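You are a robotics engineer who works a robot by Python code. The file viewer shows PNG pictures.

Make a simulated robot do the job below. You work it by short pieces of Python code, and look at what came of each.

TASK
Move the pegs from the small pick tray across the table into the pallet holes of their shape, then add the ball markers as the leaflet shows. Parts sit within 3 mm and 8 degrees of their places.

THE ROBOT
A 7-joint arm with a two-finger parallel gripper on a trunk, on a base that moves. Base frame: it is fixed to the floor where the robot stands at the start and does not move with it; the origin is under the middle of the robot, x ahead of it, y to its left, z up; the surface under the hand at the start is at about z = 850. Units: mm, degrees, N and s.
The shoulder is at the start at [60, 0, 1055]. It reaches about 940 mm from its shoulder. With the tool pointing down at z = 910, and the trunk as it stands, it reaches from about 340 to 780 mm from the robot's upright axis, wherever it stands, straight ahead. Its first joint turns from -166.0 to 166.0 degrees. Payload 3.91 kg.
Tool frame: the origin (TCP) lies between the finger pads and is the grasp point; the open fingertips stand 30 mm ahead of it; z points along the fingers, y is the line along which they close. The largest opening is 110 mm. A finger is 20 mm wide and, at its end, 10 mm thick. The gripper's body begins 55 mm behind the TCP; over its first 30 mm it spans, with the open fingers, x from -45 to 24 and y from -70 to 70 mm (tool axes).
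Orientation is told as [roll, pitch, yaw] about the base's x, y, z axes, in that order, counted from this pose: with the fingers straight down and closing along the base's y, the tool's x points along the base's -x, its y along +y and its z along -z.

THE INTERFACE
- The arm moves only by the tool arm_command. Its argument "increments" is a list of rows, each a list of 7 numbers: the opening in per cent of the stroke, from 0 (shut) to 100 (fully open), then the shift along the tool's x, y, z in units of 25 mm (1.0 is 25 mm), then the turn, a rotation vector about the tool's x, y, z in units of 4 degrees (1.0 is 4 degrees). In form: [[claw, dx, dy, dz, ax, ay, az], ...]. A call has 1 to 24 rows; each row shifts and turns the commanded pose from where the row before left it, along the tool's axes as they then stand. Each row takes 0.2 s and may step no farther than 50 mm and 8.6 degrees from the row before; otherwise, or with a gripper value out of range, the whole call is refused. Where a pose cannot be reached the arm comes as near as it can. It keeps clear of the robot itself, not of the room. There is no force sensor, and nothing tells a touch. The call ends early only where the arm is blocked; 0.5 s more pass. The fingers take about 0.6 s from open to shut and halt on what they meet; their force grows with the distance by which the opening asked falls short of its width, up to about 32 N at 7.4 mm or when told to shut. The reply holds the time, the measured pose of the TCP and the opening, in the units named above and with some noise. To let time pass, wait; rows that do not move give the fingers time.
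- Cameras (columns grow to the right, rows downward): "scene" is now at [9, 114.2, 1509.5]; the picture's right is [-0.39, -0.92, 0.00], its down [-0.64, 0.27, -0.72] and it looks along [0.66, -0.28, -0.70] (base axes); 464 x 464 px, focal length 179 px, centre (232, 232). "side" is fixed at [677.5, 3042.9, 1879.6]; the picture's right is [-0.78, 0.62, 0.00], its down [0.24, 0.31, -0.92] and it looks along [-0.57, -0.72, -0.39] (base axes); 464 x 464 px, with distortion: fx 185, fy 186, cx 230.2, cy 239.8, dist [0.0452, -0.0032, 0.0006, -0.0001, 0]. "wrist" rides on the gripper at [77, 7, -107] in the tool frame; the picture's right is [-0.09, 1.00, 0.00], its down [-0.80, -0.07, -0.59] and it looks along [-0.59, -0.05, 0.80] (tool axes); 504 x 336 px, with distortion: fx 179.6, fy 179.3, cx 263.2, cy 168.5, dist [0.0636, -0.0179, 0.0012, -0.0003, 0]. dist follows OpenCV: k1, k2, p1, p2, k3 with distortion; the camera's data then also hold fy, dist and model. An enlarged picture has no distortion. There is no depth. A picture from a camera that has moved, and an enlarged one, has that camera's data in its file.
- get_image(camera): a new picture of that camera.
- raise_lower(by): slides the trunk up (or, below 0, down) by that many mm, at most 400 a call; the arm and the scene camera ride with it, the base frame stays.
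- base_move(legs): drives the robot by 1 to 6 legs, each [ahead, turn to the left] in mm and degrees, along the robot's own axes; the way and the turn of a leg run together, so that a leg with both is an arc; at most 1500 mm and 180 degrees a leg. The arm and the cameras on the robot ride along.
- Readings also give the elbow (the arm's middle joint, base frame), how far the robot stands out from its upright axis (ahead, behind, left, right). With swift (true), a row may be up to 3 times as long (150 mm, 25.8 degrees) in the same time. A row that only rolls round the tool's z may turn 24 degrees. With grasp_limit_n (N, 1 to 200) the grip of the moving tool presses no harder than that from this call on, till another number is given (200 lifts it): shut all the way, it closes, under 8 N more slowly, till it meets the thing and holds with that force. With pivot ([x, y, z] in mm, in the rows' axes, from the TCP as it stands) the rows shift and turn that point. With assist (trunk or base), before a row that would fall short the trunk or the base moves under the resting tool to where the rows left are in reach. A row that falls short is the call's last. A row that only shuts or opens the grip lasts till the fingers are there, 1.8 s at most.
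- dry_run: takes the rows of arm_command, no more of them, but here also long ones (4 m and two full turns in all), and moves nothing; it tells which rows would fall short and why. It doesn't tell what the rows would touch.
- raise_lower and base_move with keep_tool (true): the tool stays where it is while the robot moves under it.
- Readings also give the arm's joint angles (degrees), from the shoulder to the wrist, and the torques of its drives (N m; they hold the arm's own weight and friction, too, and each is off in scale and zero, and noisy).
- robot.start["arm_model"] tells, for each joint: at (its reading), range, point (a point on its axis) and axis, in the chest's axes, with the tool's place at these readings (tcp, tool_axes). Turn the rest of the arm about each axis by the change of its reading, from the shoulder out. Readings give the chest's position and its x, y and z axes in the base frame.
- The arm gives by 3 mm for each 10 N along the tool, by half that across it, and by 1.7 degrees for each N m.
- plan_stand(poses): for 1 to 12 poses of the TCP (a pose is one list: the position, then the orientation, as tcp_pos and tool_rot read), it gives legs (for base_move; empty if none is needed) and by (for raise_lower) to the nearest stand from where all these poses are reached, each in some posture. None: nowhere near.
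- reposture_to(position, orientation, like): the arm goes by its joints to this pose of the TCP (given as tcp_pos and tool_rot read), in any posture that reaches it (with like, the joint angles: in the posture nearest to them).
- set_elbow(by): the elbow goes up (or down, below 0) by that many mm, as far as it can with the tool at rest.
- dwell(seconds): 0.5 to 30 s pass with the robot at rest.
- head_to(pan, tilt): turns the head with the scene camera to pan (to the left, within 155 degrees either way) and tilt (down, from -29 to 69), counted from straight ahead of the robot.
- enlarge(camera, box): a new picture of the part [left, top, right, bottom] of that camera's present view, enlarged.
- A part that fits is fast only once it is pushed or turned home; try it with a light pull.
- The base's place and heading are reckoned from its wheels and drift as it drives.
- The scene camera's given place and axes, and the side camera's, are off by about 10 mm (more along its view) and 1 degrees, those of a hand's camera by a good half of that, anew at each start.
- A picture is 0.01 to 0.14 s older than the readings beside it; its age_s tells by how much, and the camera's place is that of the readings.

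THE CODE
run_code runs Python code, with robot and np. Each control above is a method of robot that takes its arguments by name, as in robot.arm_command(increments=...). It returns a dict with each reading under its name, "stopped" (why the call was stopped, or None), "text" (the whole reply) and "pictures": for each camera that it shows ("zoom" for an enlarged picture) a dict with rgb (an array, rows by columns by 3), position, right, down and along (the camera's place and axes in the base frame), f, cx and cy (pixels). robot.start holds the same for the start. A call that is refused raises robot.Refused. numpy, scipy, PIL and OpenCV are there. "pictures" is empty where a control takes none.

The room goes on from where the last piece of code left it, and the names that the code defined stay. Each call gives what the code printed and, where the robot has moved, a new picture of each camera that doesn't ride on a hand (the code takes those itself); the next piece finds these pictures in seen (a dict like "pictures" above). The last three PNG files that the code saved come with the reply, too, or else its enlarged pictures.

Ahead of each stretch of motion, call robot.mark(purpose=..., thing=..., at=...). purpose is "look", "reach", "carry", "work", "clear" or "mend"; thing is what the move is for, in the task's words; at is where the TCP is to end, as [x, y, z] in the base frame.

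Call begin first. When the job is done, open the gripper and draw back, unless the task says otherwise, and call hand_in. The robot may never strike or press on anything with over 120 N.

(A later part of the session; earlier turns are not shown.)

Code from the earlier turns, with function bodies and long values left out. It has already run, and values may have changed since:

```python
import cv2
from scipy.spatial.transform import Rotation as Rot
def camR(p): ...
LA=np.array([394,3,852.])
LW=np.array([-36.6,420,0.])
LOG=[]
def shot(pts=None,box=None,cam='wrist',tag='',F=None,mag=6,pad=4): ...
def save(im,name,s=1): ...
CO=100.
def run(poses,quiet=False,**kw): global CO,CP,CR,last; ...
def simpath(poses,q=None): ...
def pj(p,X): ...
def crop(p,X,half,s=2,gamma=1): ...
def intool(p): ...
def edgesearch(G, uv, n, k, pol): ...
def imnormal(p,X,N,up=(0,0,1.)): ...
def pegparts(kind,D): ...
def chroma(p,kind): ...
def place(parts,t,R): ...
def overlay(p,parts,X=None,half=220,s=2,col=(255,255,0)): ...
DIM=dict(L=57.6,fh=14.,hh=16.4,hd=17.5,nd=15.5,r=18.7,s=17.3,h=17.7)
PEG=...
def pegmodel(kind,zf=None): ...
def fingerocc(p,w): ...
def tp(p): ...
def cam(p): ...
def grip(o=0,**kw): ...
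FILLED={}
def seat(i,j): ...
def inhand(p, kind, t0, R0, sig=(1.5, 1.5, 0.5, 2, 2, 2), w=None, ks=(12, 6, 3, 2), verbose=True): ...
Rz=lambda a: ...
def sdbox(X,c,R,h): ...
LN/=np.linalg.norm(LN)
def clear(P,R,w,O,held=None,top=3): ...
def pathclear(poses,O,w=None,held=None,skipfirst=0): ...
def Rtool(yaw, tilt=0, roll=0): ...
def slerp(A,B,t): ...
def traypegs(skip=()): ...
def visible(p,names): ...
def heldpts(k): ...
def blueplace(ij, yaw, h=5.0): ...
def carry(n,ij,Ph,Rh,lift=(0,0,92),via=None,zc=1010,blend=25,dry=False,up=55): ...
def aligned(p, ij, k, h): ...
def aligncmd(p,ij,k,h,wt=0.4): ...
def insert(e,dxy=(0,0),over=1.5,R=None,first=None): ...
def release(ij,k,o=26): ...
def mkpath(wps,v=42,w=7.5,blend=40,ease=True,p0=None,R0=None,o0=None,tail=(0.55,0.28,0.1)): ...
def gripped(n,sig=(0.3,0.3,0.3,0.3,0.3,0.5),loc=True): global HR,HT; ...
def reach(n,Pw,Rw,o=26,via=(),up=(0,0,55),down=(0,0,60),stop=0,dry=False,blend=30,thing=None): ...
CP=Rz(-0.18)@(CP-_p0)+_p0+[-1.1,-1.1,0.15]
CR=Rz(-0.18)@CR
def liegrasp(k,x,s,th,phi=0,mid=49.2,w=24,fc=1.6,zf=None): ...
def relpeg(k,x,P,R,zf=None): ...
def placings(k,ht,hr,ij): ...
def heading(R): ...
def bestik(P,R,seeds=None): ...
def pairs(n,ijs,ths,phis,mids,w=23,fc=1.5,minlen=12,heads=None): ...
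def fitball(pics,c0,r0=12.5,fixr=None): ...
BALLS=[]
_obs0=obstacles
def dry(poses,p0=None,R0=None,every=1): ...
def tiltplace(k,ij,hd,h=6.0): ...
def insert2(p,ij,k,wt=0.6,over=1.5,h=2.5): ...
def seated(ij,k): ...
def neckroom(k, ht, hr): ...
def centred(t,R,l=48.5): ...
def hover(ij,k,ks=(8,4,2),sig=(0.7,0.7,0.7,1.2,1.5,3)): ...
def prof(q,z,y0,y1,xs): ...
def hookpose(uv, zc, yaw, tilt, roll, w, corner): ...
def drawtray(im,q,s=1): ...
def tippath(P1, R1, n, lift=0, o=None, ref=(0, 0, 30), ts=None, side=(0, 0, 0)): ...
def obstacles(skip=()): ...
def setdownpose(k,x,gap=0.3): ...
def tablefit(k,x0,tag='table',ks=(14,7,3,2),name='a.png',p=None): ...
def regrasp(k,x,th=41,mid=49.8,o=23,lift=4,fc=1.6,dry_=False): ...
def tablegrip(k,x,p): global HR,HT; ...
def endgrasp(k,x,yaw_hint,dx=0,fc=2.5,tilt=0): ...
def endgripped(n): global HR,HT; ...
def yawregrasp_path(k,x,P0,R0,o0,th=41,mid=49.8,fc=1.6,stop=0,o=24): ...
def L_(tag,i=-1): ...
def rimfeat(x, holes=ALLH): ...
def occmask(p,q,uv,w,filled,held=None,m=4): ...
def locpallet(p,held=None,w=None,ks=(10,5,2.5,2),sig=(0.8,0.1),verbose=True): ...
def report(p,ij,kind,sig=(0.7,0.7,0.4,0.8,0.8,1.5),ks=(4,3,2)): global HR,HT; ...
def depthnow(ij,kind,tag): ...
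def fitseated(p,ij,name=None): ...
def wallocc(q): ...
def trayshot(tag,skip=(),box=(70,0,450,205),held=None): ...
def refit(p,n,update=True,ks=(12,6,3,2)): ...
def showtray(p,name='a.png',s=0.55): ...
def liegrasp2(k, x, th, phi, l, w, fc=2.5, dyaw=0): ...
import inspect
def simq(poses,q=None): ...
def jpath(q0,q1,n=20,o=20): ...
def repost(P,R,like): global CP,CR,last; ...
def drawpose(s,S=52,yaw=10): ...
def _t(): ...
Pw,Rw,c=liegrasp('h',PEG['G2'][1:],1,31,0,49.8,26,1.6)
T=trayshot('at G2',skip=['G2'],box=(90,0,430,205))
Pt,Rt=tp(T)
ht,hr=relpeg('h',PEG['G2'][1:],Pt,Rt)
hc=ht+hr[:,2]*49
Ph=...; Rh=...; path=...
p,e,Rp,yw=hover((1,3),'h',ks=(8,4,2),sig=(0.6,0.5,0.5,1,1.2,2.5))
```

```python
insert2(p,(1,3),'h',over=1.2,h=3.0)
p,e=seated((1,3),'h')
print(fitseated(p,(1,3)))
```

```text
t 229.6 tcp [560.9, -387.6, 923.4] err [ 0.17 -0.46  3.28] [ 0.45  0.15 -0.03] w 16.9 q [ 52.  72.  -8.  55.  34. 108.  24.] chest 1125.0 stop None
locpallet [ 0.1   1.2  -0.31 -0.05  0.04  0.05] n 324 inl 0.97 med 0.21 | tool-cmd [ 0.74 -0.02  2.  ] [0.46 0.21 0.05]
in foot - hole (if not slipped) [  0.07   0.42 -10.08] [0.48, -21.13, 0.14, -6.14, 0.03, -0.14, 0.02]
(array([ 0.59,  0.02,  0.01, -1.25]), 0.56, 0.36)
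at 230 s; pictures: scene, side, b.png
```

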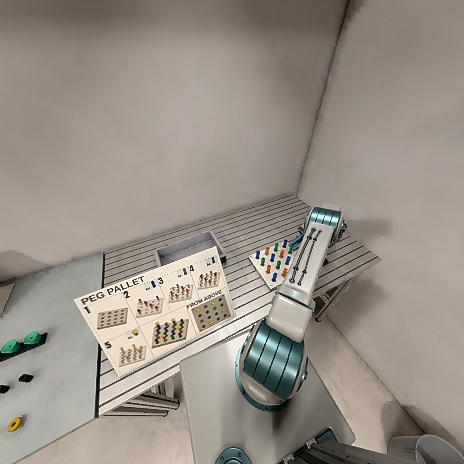

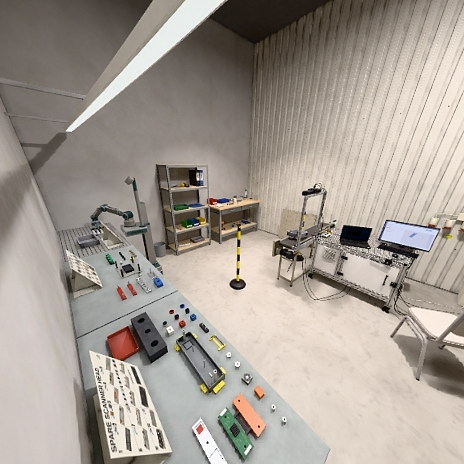

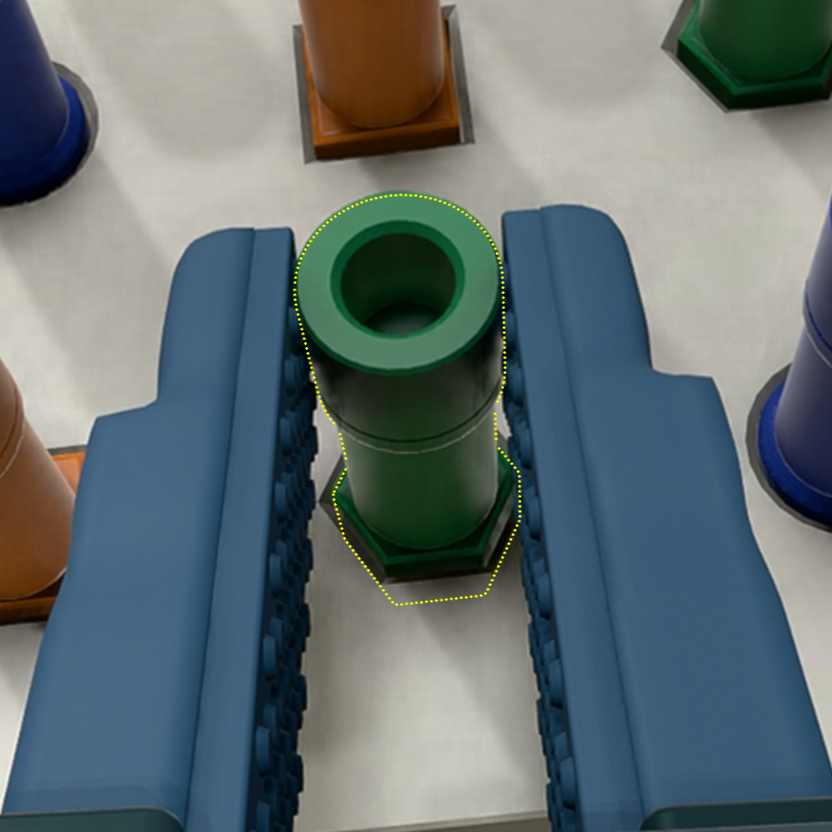

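```python
release((1,3),'h',23)
p=shot(box=[60,0,440,205],tag='released (1,3)');locpallet(p,None);print(fitseated(p,(1,3)))
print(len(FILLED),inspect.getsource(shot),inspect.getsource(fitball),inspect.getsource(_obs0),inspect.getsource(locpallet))
from PIL import Image
for nm,box in (('a.png',[178,282,242,346]),('b.png',[140,305,204,369]),('c.png',[98,322,162,386])):
    z=robot.enlarge(camera='scene',box=box)['pictures']['zoom'];Image.fromarray(z['rgb']).resize((900,900),Image.BICUBIC).save(nm)
```

```text
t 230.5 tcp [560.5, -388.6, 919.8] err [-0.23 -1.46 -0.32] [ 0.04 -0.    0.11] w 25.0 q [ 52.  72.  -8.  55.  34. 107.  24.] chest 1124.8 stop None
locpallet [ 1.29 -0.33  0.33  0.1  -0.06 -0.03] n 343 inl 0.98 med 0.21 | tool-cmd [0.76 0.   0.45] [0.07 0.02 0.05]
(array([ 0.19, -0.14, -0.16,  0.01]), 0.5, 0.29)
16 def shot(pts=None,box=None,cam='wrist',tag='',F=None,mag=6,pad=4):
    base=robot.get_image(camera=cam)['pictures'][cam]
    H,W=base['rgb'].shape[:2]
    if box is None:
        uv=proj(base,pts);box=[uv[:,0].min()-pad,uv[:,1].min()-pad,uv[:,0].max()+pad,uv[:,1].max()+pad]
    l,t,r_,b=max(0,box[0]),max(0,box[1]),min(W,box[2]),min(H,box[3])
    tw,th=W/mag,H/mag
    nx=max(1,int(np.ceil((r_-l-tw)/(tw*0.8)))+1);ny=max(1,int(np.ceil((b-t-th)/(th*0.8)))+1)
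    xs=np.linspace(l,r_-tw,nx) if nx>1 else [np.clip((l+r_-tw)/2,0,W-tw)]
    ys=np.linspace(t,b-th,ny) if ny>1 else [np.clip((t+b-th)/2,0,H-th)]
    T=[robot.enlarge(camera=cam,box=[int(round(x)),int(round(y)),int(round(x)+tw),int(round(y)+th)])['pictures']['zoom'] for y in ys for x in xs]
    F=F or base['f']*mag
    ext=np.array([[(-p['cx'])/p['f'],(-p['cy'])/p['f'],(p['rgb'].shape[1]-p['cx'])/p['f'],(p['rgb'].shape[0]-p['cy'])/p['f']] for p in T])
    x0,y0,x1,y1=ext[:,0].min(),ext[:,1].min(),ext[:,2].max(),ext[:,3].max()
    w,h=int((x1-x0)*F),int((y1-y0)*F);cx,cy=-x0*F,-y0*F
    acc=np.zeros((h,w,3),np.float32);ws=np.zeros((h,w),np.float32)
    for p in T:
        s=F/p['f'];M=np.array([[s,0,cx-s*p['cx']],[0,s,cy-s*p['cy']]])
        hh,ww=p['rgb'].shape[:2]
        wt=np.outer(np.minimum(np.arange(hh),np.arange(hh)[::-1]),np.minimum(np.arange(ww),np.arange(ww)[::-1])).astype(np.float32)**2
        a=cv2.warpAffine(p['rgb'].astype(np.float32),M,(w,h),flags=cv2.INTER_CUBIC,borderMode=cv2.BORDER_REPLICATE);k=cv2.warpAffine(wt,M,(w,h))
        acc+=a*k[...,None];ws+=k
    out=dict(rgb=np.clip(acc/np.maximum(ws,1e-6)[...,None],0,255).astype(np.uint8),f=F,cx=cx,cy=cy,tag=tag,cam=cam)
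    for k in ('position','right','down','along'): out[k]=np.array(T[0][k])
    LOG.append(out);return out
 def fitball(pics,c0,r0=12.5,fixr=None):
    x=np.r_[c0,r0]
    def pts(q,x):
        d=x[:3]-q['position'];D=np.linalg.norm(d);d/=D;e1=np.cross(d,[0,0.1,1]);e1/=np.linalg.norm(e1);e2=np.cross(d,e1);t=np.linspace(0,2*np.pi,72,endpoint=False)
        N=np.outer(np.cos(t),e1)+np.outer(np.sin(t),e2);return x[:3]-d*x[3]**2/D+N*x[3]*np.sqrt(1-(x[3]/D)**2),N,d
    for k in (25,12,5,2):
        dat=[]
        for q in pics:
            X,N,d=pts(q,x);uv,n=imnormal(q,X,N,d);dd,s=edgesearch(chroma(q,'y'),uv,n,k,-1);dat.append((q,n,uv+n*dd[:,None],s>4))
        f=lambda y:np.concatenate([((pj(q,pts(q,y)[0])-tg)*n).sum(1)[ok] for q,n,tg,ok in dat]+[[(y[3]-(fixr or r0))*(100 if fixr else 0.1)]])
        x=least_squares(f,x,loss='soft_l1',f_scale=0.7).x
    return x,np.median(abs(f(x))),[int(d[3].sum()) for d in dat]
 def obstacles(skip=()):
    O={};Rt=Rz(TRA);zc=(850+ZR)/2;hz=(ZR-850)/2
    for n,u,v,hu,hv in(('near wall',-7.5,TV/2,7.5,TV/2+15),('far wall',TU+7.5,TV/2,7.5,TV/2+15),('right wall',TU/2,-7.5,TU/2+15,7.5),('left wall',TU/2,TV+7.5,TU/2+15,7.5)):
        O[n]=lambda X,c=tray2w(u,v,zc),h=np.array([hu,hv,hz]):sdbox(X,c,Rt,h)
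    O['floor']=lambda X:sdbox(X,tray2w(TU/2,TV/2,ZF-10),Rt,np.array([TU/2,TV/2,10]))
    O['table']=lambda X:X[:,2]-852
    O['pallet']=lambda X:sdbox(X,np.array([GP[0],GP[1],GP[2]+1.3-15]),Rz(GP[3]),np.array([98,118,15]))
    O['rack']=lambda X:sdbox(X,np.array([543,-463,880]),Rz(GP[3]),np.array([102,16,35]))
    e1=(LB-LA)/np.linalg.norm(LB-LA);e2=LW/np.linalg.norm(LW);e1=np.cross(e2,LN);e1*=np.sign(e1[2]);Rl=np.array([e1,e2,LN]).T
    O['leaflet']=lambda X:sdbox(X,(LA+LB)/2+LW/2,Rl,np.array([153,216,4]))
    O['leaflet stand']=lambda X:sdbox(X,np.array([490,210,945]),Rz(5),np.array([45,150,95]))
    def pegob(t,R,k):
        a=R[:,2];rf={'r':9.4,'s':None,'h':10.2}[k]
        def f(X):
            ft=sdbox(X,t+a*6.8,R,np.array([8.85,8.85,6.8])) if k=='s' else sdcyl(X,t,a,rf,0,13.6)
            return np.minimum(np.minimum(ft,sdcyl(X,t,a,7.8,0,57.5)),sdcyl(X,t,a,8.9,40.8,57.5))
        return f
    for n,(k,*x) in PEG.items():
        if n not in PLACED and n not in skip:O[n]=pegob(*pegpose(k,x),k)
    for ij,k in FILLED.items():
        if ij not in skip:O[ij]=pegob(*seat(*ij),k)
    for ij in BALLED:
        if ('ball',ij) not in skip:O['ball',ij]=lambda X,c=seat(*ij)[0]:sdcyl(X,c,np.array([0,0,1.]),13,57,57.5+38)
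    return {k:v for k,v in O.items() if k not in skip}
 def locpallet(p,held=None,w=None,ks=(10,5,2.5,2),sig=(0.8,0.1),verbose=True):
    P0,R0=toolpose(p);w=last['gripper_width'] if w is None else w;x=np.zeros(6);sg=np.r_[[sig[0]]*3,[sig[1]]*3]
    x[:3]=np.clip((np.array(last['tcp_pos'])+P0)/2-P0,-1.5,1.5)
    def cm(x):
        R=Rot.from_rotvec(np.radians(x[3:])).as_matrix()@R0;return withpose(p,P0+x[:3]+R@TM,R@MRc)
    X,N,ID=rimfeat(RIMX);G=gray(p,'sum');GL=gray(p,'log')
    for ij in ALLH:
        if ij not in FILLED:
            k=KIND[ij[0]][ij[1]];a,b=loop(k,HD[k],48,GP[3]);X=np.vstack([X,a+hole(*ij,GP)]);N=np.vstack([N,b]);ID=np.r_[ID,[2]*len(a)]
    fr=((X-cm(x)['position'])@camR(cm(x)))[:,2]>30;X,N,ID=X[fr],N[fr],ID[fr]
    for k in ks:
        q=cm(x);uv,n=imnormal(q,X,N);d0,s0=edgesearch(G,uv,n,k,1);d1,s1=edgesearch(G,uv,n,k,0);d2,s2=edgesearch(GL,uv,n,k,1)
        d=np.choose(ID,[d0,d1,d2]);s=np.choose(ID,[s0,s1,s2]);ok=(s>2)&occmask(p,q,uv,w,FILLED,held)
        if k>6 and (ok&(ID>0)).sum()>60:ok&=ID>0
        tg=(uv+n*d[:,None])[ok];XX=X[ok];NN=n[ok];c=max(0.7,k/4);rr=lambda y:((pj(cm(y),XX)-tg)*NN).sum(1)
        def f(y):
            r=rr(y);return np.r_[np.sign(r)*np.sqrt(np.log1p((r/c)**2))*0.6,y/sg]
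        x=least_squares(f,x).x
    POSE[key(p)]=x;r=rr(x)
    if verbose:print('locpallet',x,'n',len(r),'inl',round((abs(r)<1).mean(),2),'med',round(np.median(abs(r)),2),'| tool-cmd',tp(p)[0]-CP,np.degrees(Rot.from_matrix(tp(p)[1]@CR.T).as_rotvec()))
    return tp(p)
at 231 s; pictures: scene, side, a.png, b.png, c.png
```

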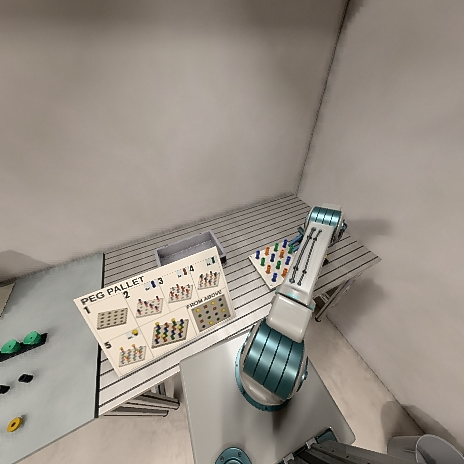

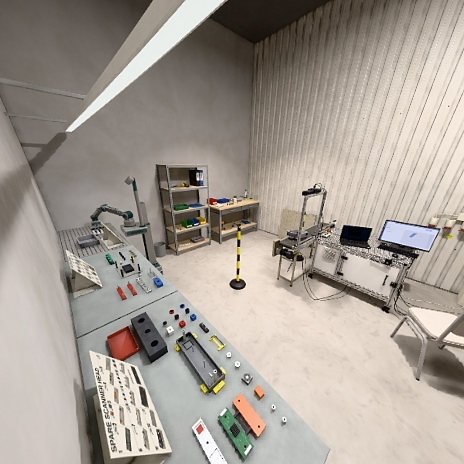

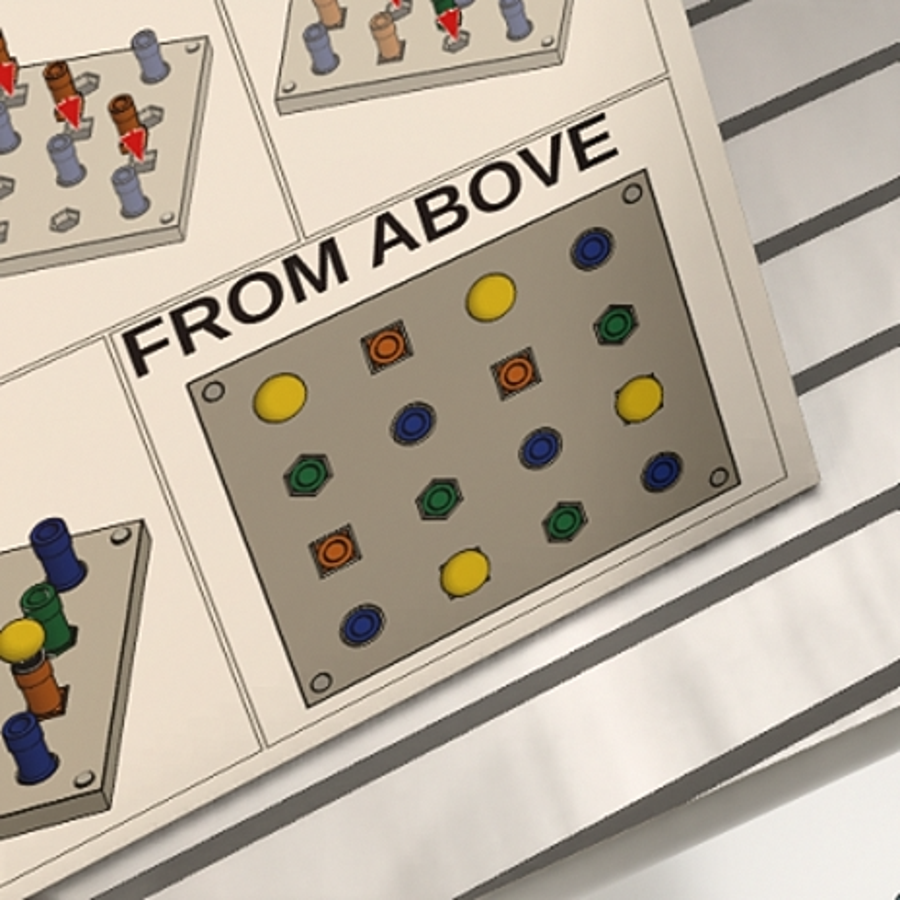

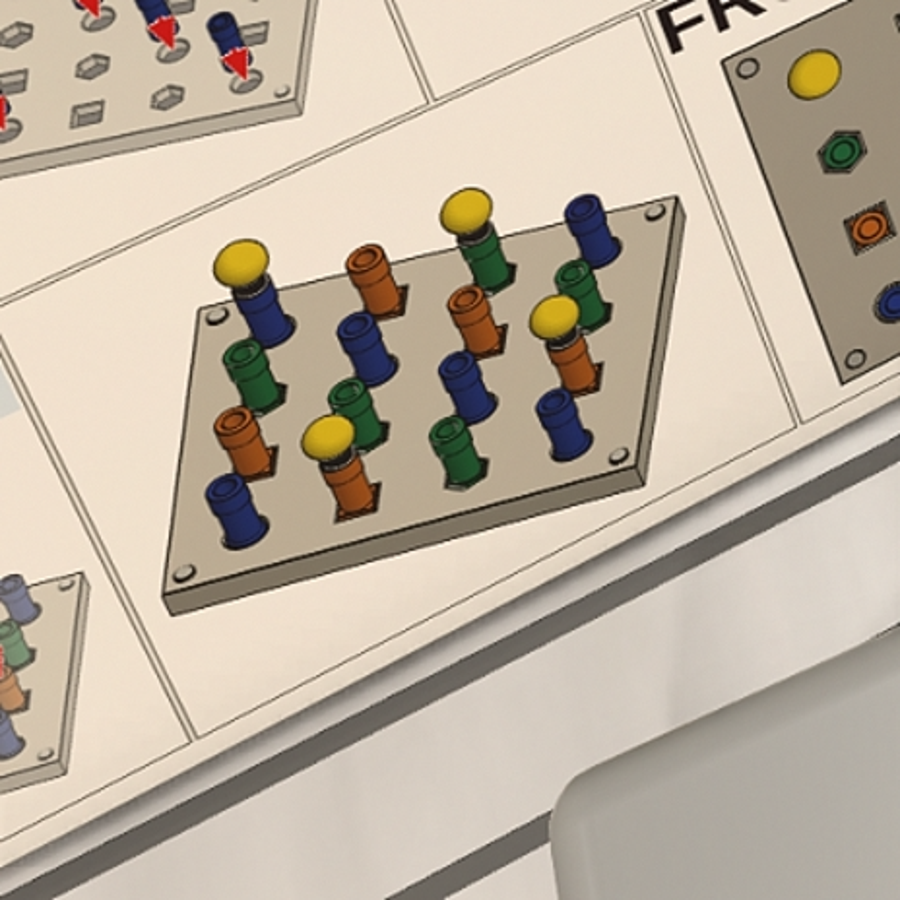

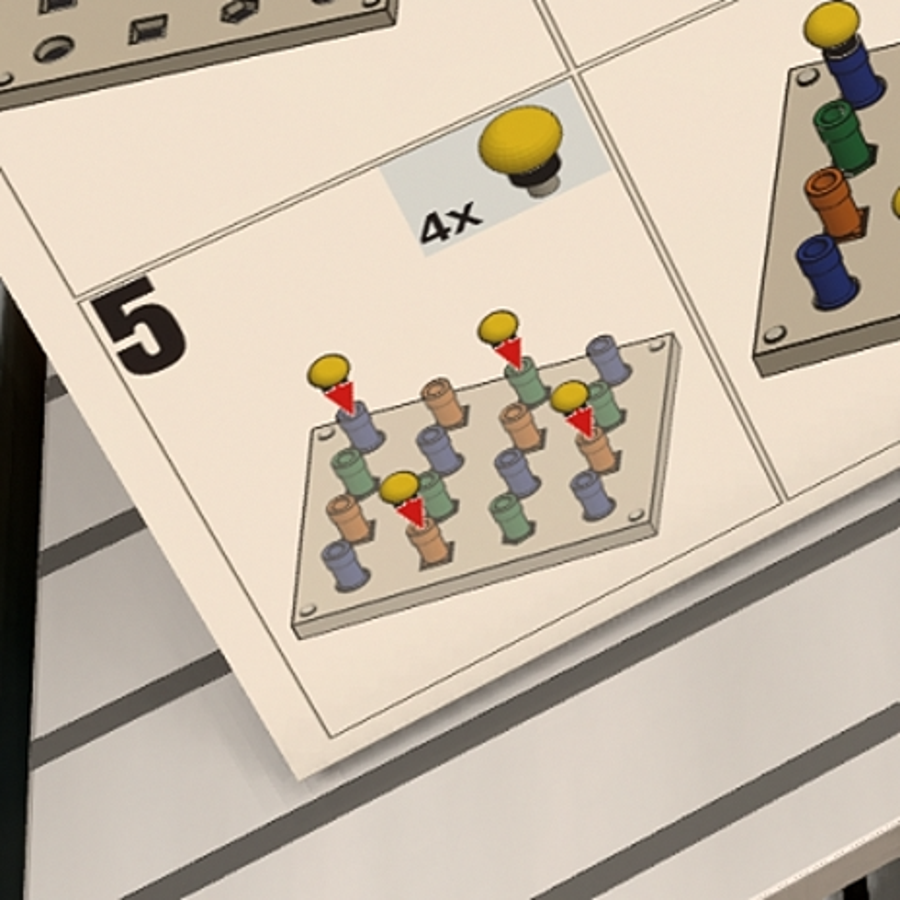

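```python
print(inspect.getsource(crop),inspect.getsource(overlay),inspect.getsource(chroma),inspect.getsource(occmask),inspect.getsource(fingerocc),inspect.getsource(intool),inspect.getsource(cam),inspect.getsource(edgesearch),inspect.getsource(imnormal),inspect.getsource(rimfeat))
print(BALLS)
cand=[]
for n_,L_ in enumerate(LOG):
    if L_.get('cam')!='wrist':continue
    try:q=cam(L_)
    except Exception as ex:continue
    for b,B_ in enumerate(BALLS):
        B_=np.array(B_);dv=(B_-q['position'])@camR(q)
        if dv[2]<30:continue
        u,v=pj(q,B_[None])[0];H_,W_=q['rgb'].shape[:2]
        if 40<u<W_-40 and 40<v<H_-80:
            px=q['rgb'][int(v),int(u)].astype(int)
            if px[0]>1.6*px[2] and px[1]>1.4*px[2]:
                dd=q['position']-B_;cand.append((round(np.linalg.norm(dd)),round(np.degrees(np.arcsin(dd[2]/np.linalg.norm(dd)))),n_,b,L_['tag']))
print(sorted(cand)[:25])
```

```text
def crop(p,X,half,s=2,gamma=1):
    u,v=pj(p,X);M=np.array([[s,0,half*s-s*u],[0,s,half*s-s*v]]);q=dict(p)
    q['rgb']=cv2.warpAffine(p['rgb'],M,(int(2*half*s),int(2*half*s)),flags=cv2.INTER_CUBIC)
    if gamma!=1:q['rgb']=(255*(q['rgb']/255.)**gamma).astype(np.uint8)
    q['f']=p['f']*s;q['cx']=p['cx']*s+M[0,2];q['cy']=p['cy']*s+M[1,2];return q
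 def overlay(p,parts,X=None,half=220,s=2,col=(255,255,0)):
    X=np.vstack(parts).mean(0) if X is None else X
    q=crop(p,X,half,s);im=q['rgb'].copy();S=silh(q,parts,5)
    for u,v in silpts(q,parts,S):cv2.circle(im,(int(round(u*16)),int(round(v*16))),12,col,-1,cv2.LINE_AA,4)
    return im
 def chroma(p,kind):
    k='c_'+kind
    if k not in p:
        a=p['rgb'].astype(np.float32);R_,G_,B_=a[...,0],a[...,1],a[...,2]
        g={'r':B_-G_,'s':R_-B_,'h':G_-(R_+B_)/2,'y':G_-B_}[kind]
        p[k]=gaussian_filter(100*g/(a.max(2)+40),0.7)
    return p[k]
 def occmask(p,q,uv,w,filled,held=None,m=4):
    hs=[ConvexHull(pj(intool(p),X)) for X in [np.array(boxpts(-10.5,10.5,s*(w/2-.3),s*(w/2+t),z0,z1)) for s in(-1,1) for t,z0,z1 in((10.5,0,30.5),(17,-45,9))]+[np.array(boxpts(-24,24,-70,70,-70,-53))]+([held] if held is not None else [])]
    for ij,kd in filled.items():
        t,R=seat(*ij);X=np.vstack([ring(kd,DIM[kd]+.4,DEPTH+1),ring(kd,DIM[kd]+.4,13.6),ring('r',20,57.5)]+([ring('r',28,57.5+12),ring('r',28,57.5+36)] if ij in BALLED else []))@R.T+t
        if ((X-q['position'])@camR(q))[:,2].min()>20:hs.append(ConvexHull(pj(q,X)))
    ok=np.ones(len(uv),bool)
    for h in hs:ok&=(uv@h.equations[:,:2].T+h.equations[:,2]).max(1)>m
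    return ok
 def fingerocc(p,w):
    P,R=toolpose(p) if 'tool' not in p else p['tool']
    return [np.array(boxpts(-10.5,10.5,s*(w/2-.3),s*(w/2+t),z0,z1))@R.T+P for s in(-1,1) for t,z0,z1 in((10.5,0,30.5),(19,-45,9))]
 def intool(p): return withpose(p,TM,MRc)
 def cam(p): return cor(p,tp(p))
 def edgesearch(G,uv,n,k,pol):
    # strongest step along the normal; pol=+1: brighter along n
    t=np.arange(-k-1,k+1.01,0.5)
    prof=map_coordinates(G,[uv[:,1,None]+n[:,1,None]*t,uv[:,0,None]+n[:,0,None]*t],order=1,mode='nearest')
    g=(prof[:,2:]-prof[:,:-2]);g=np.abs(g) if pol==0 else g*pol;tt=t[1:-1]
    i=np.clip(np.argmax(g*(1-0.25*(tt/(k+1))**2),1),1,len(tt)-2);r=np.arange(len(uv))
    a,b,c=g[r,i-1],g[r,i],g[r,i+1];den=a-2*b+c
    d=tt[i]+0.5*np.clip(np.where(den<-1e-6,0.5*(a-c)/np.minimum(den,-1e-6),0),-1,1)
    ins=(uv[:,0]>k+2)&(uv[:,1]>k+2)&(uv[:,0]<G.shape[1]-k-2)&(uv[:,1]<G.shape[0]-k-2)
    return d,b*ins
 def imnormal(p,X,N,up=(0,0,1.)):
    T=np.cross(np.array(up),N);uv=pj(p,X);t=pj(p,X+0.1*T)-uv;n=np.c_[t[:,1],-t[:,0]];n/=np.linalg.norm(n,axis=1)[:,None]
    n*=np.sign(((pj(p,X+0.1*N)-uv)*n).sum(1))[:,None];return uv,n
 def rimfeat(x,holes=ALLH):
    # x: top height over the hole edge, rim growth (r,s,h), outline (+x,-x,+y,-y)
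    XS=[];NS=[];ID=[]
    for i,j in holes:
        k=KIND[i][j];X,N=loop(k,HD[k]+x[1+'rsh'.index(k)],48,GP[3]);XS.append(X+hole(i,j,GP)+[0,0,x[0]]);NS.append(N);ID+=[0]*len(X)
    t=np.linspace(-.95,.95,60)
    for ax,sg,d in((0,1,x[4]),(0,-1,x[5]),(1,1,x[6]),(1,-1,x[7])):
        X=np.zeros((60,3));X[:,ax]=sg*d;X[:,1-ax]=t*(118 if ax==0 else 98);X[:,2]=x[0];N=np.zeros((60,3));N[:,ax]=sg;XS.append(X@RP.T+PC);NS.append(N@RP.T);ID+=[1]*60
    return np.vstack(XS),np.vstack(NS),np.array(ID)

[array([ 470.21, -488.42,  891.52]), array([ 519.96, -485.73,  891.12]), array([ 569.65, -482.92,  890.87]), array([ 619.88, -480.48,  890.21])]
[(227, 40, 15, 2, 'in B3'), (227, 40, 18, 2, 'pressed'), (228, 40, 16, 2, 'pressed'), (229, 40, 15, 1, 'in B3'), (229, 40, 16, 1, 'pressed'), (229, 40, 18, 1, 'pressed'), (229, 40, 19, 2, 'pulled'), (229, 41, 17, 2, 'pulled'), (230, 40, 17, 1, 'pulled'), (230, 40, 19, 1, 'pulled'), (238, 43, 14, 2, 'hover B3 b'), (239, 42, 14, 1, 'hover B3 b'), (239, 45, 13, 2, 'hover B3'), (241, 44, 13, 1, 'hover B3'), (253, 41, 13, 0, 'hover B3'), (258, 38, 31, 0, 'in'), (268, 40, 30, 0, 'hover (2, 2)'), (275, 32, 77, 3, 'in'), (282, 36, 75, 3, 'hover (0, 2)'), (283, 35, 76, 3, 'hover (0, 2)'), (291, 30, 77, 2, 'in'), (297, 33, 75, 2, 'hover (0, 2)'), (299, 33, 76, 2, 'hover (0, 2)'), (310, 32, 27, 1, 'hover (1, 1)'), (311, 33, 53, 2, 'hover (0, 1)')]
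at 231 s; pictures: none, as the robot has not moved
```

```python
a_=crop(cam(LOG[15]),(BALLS[1]+BALLS[2])/2-[0,0,10],230,2.2,0.6)['rgb'];save(a_,'a.png')
b_=crop(cam(LOG[77]),(BALLS[3]+BALLS[2])/2-[0,0,10],170,3,0.6)['rgb'];save(b_,'b.png')
z=robot.enlarge(camera='scene',box=[126,325,144,343])['pictures']['zoom'];Image.fromarray(z['rgb']).resize((700,700),Image.BICUBIC).save('c.png')
```

```text
at 231 s; pictures: a.png, b.png, c.png
```

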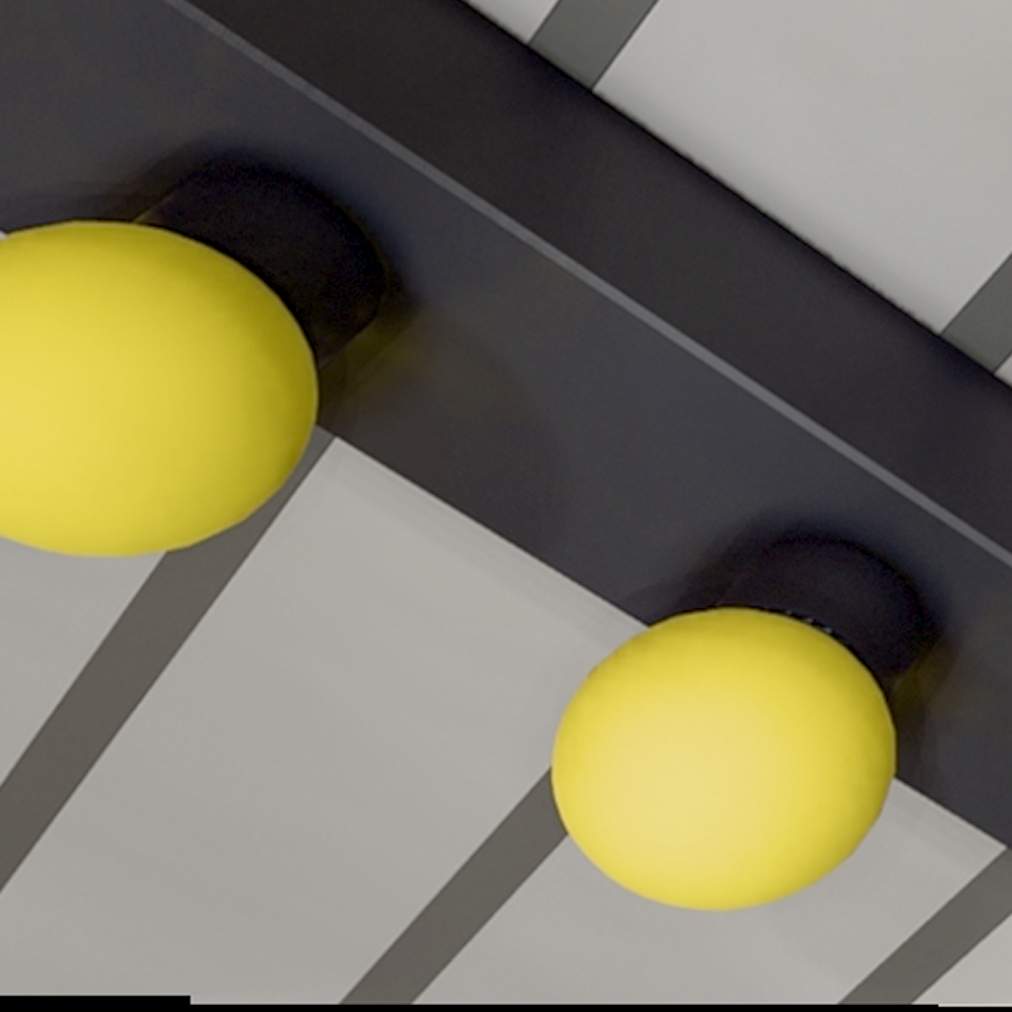

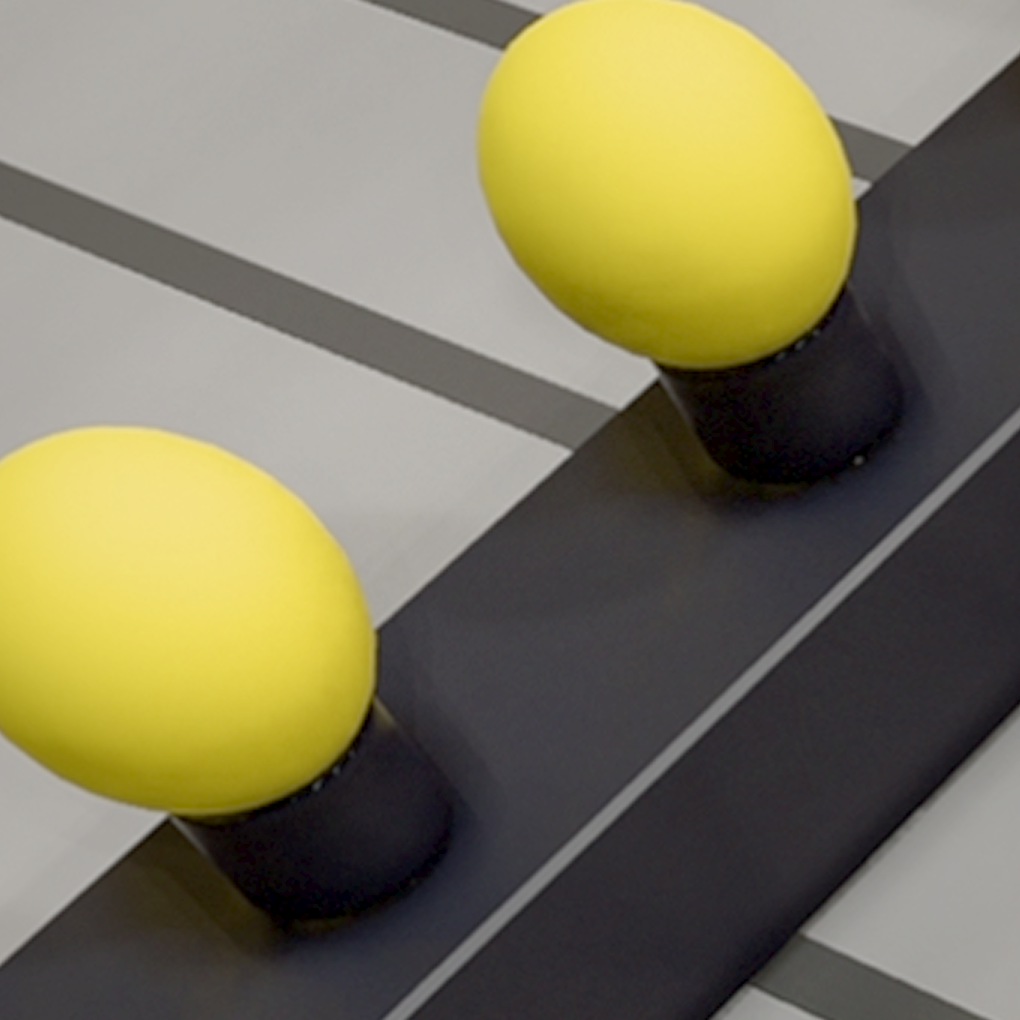

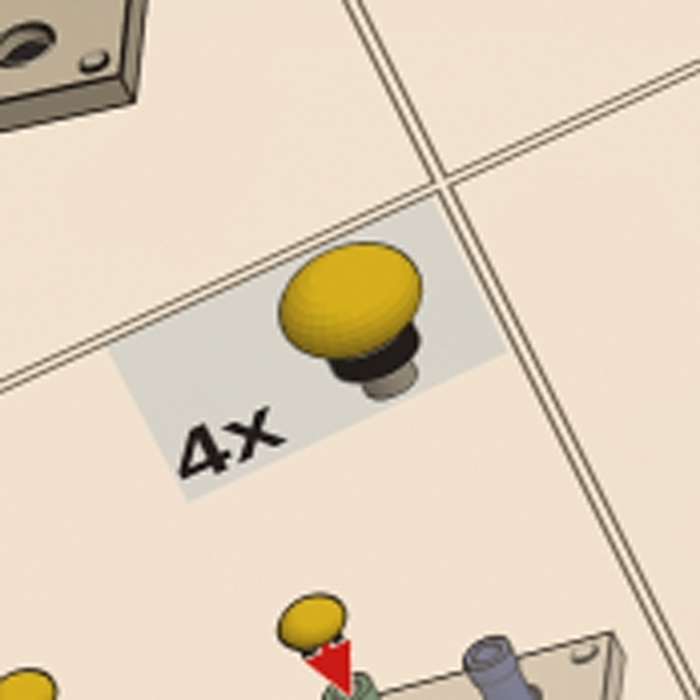

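```python
def circ(c,r,n=72,R=np.eye(3)):
    t=np.linspace(0,2*np.pi,n,endpoint=False);return np.array(c)+np.c_[r*np.cos(t),r*np.sin(t),0*t]@R.T
def dots(im,q,X,col=(255,0,0),r=1):
    for u,v in pj(q,X):cv2.circle(im,(int(round(u*16)),int(round(v*16))),r*14,col,-1,cv2.LINE_AA,4)
    return im
def sphout(q,c,r,n=90):
    d=c-q['position'];D=np.linalg.norm(d);d=d/D;e1=np.cross(d,[0,0.1,1]);e1/=np.linalg.norm(e1);e2=np.cross(d,e1);t=np.linspace(0,2*np.pi,n,endpoint=False)
    return c-d*r*r/D+(np.outer(np.cos(t),e1)+np.outer(np.sin(t),e2))*r*np.sqrt(1-(r/D)**2)
def _t():
    for nm,L_,b in (('a.png',77,3),('b.png',15,2)):
        q=cam(LOG[L_]);x,m,n=fitball([q],BALLS[b],fixr=12.5);print(x,m,n)
        c=crop(q,x[:3]-[0,0,10],130,3.4,0.55);im=c['rgb'].copy()
        dots(im,c,sphout(c,x[:3],12.5));dots(im,c,circ(x[:3]-[0,0,23],8),(0,255,0));dots(im,c,circ(x[:3]-[0,0,20],8),(0,200,255));save(im,nm)
    z=robot.enlarge(camera='scene',box=[122,321,148,347])['pictures']['zoom'];z={**z,**{k:np.array(z[k]) for k in('position','right','down','along')}}
    o=z['position'];dv=z['along']+z['right']*(z['rgb'].shape[1]/2-z['cx'])/z['f']+z['down']*(z['rgb'].shape[0]/2-z['cy'])/z['f'];C=o+dv*((LA-o)@LN)/(dv@LN)
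    e2=LW/np.linalg.norm(LW);e1=np.cross(e2,LN);e1*=np.sign(e1[2])
    g=np.linspace(-30,30,900);U,V=np.meshgrid(g,g);X=C-U[...,None]*e2*np.sign(e2[1])-V[...,None]*e1
    uv=pj(z,X.reshape(-1,3)).reshape(900,900,2).astype(np.float32);save(cv2.remap(z['rgb'],uv[...,0],uv[...,1],cv2.INTER_CUBIC),'c.png')
_t()
```

```text
[ 619.79 -480.29  890.69   12.5 ] 0.4026169159269962 [72]
[ 569.91 -483.17  891.03   12.5 ] 0.3817427631159187 [72]
at 231 s; pictures: a.png, b.png, c.png
```

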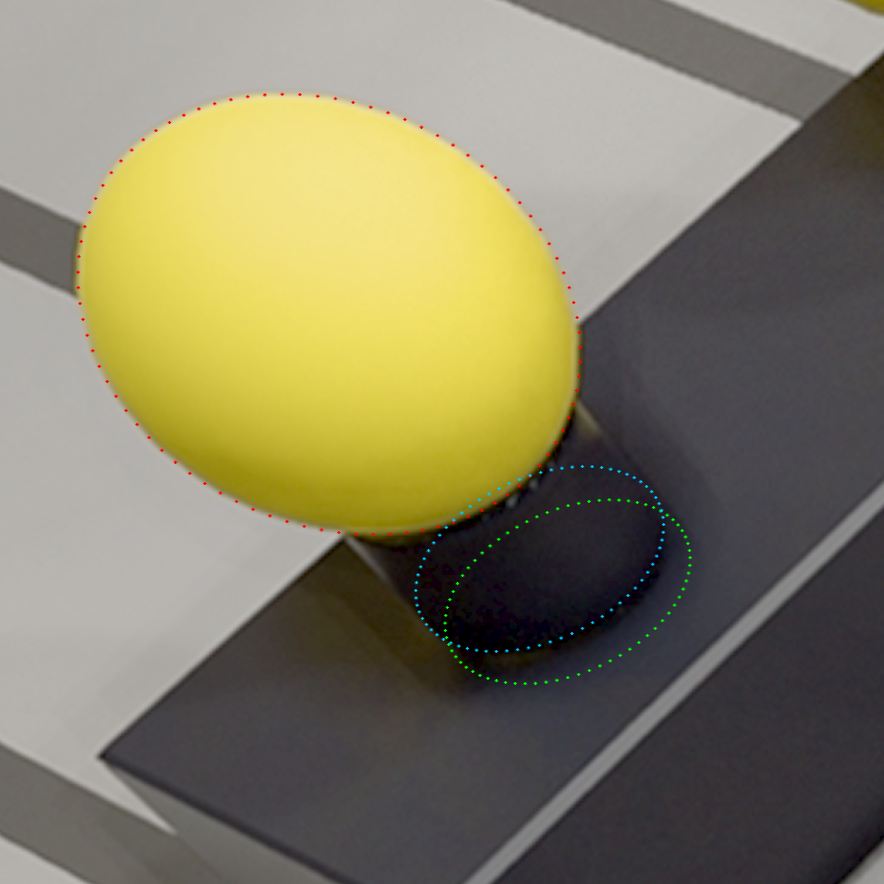

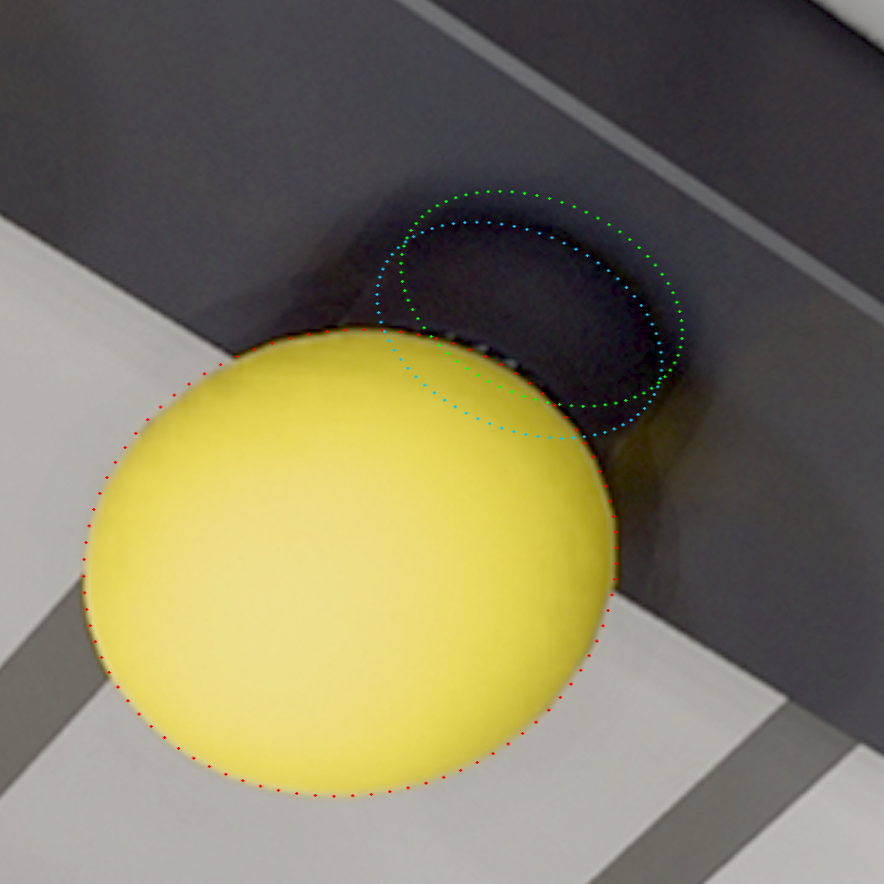

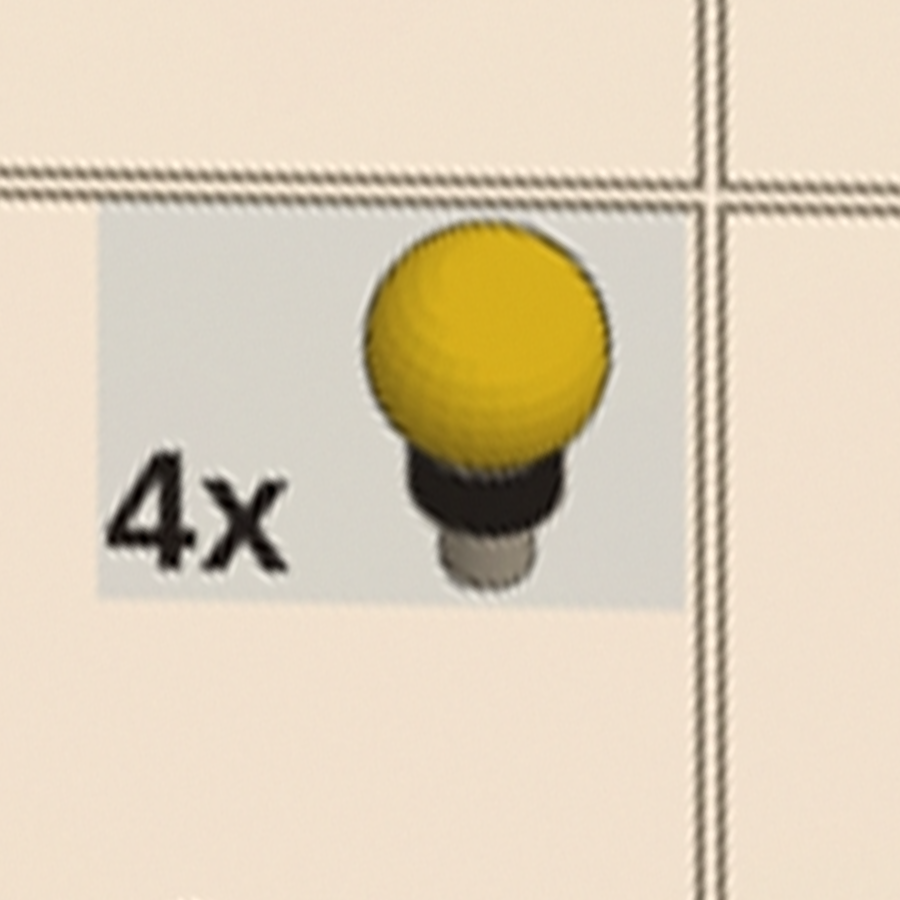

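```python
RB=Rtool(-87,15);BC=np.array([0,0,19.]);HC_,HP_=20.5,32.5;ZTOP=seat(0,0)[0][2]+57.5;TAKEN=[]
def markerpts(c,a):
    e1=np.cross(a,[0.1,1,0.2]);e1/=np.linalg.norm(e1);R=np.c_[e1,np.cross(a,e1),a]
    return np.vstack([circ(c+a*12.5*np.sin(t),12.5*np.cos(t),16,R) for t in np.linspace(-1.2,1.5,8)]+[circ(c-a*HC_,8,16,R),circ(c-a*HP_,4.8,12,R),circ(c-a*26,4.8,12,R)])
def ballobs(skip=()):
    O=obstacles(skip)
    O['rack']=lambda X:sdbox(X,np.array([545,-484.4,860.3]),Rz(3.1),np.array([101,14,10.2]))
    for b,B_ in enumerate(BALLS):
        if b not in TAKEN and ('B',b) not in skip:O['B',b]=lambda X,c=B_:np.linalg.norm(X-c,axis=1)-12.5
    return O
def ballreach(b,via=(),up=(0,0,55),down=50,stop=0,o=32):
    Pw=BALLS[b]-RB@BC
    path=mkpath([(CP+up,None,CO)]+[(v,slerp(CR,RB,t),o) for v,t in via]+[(Pw+[0,0,down],RB,o),(Pw+[0,0,stop],RB,o)],blend=25)
    q=simpath(path);pathclear(path,ballobs());print(len(path));return path,Pw,q
path,Pw,qe=ballreach(3,up=(0,0,50),down=62,stop=0);dry(path,every=2)
for ij in ((0,0),(0,2),(3,1),(2,3)):
    c=seat(*ij)[0]+[0,0,57.5+HC_];P=c-RB@BC;print(ij,c,[np.round(v) for v in simq([(P,RB,0)],qe)],clear(P,RB,35,ballobs([ij]),top=2))
```

```text
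sim: leaflet clearance [187. 226. 377. 361.] ikerr 0.0 q end [ 28.  56. -26.  82.  19.  36.  31.] limit margin [111.  48. 119.  54. 130.   7. 141.]
path clearance [((3.0, 0), ('finger', (1, 3))), ((5.1, 14), ('finger', ('B', 3))), ((6.5, 15), ('finger', 'rack')), ((8.1, 15), ('finger', ('B', 2))), ((13.5, 0), ('finger', (2, 3))), ((14.9, 0), ('finger', (0, 3)))]
16
dry: every row is in reach
(0, 0) [ 596.91 -200.42  938.24] [array([-12.,  35., -38., 120.,  17.,  26.,  53.]), array([222.,  99., 105.,  98.]), np.float64(0.0), np.float64(27.0)] [(12.8, 'finger', (1, 0)), (38.0, 'finger', (0, 1))]
(0, 2) [ 603.47 -307.98  938.24] [array([  6.,  39., -33., 110.,  17.,  28.,  42.]), array([210., 173., 208., 194.]), np.float64(0.0), np.float64(37.0)] [(12.8, 'finger', (1, 2)), (38.0, 'finger', (0, 3))]
(3, 1) [ 462.82 -262.57  938.24] [array([  5.,  26., -36., 137.,  16.,  13.,  35.]), array([254., 175., 174., 136.]), np.float64(0.0), np.float64(10.0)] [(12.7, 'finger', (2, 1)), (38.0, 'finger', (3, 2))]
(2, 3) [ 515.16 -367.34  938.24] [array([ 19.,  35., -30., 117.,  17.,  22.,  29.]), array([238., 233., 262., 237.]), np.float64(0.0), np.float64(30.0)] [(12.7, 'finger', (1, 3)), (12.8, 'finger', (3, 3))]
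at 231 s; pictures: scene, side
```

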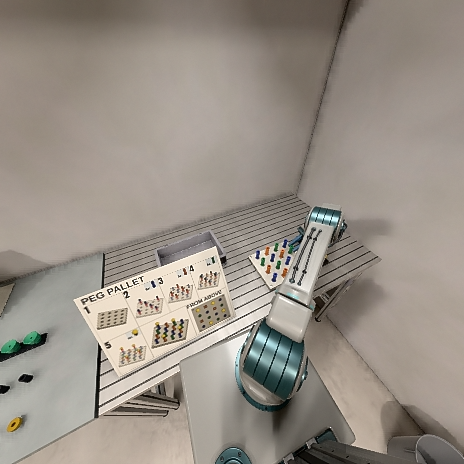

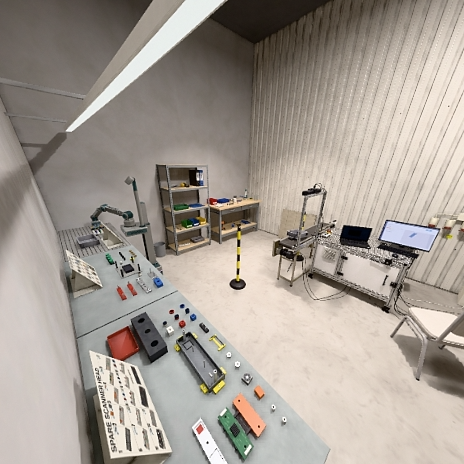

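```python
RB=Rtool(-87,11)
path,Pw,qe=ballreach(3,up=(0,0,50),down=66,stop=26)
robot.mark(purpose='reach',thing='ball marker',at=list(map(float,Pw)));run(path)
p=shot(box=[40,0,460,205],tag='above ball 3');Pt,Rt=locpallet(p,None)
q=cam(p);im=q['rgb'].copy()
for b in range(4):
    u,v=pj(q,BALLS[b][None])[0]
    if 60<u<im.shape[1]-60 and 60<v<im.shape[0]-60:
        x,m,n=fitball([q],BALLS[b],fixr=12.5);print(b,x[:3]-BALLS[b],m,n);dots(im,q,sphout(q,x[:3],12.5),r=2)
save(cv2.resize(im,None,fx=0.5,fy=0.5,interpolation=cv2.INTER_AREA),'a.png')
```

```text
sim: leaflet clearance [197. 240. 392. 368.] ikerr 0.0 q end [ 30.  54. -26.  79.  19.  43.  29.] limit margin [111.  48. 121.  55. 130.   7. 143.]
path clearance [((3.0, 0), ('finger', (1, 3))), ((10.3, 13), ('finger', ('B', 3))), ((13.5, 0), ('finger', (2, 3))), ((14.1, 13), ('finger', ('B', 2))), ((14.9, 0), ('finger', (0, 3))), ((26.7, 0), ('body', ('B', 2)))]
14
t 233.6 tcp [619.8, -477.2, 933.6] err [ 0.11 -0.34 -1.26] [ 0.2  -0.09 -0.08] w 34.8 q [ 31.  54. -25.  79.  19.  43.  29.] chest 1124.8 stop None
locpallet [-0.07  1.18 -0.15  0.02  0.01  0.05] n 54 inl 1.0 med 0.07 | tool-cmd [-1.78 -0.11 -1.26] [ 0.17 -0.29 -0.21]
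0 [-1.72 -1.12 -1.75] 0.35607360802466514 [72]
1 [-1.37 -0.56 -1.1 ] 0.2104500676333092 [72]
2 [-1.23 -0.33 -0.8 ] 0.2704596367976365 [72]
3 [-1.62  0.37  0.07] 0.1865887985161897 [72]
at 234 s; pictures: scene, side, a.png
```

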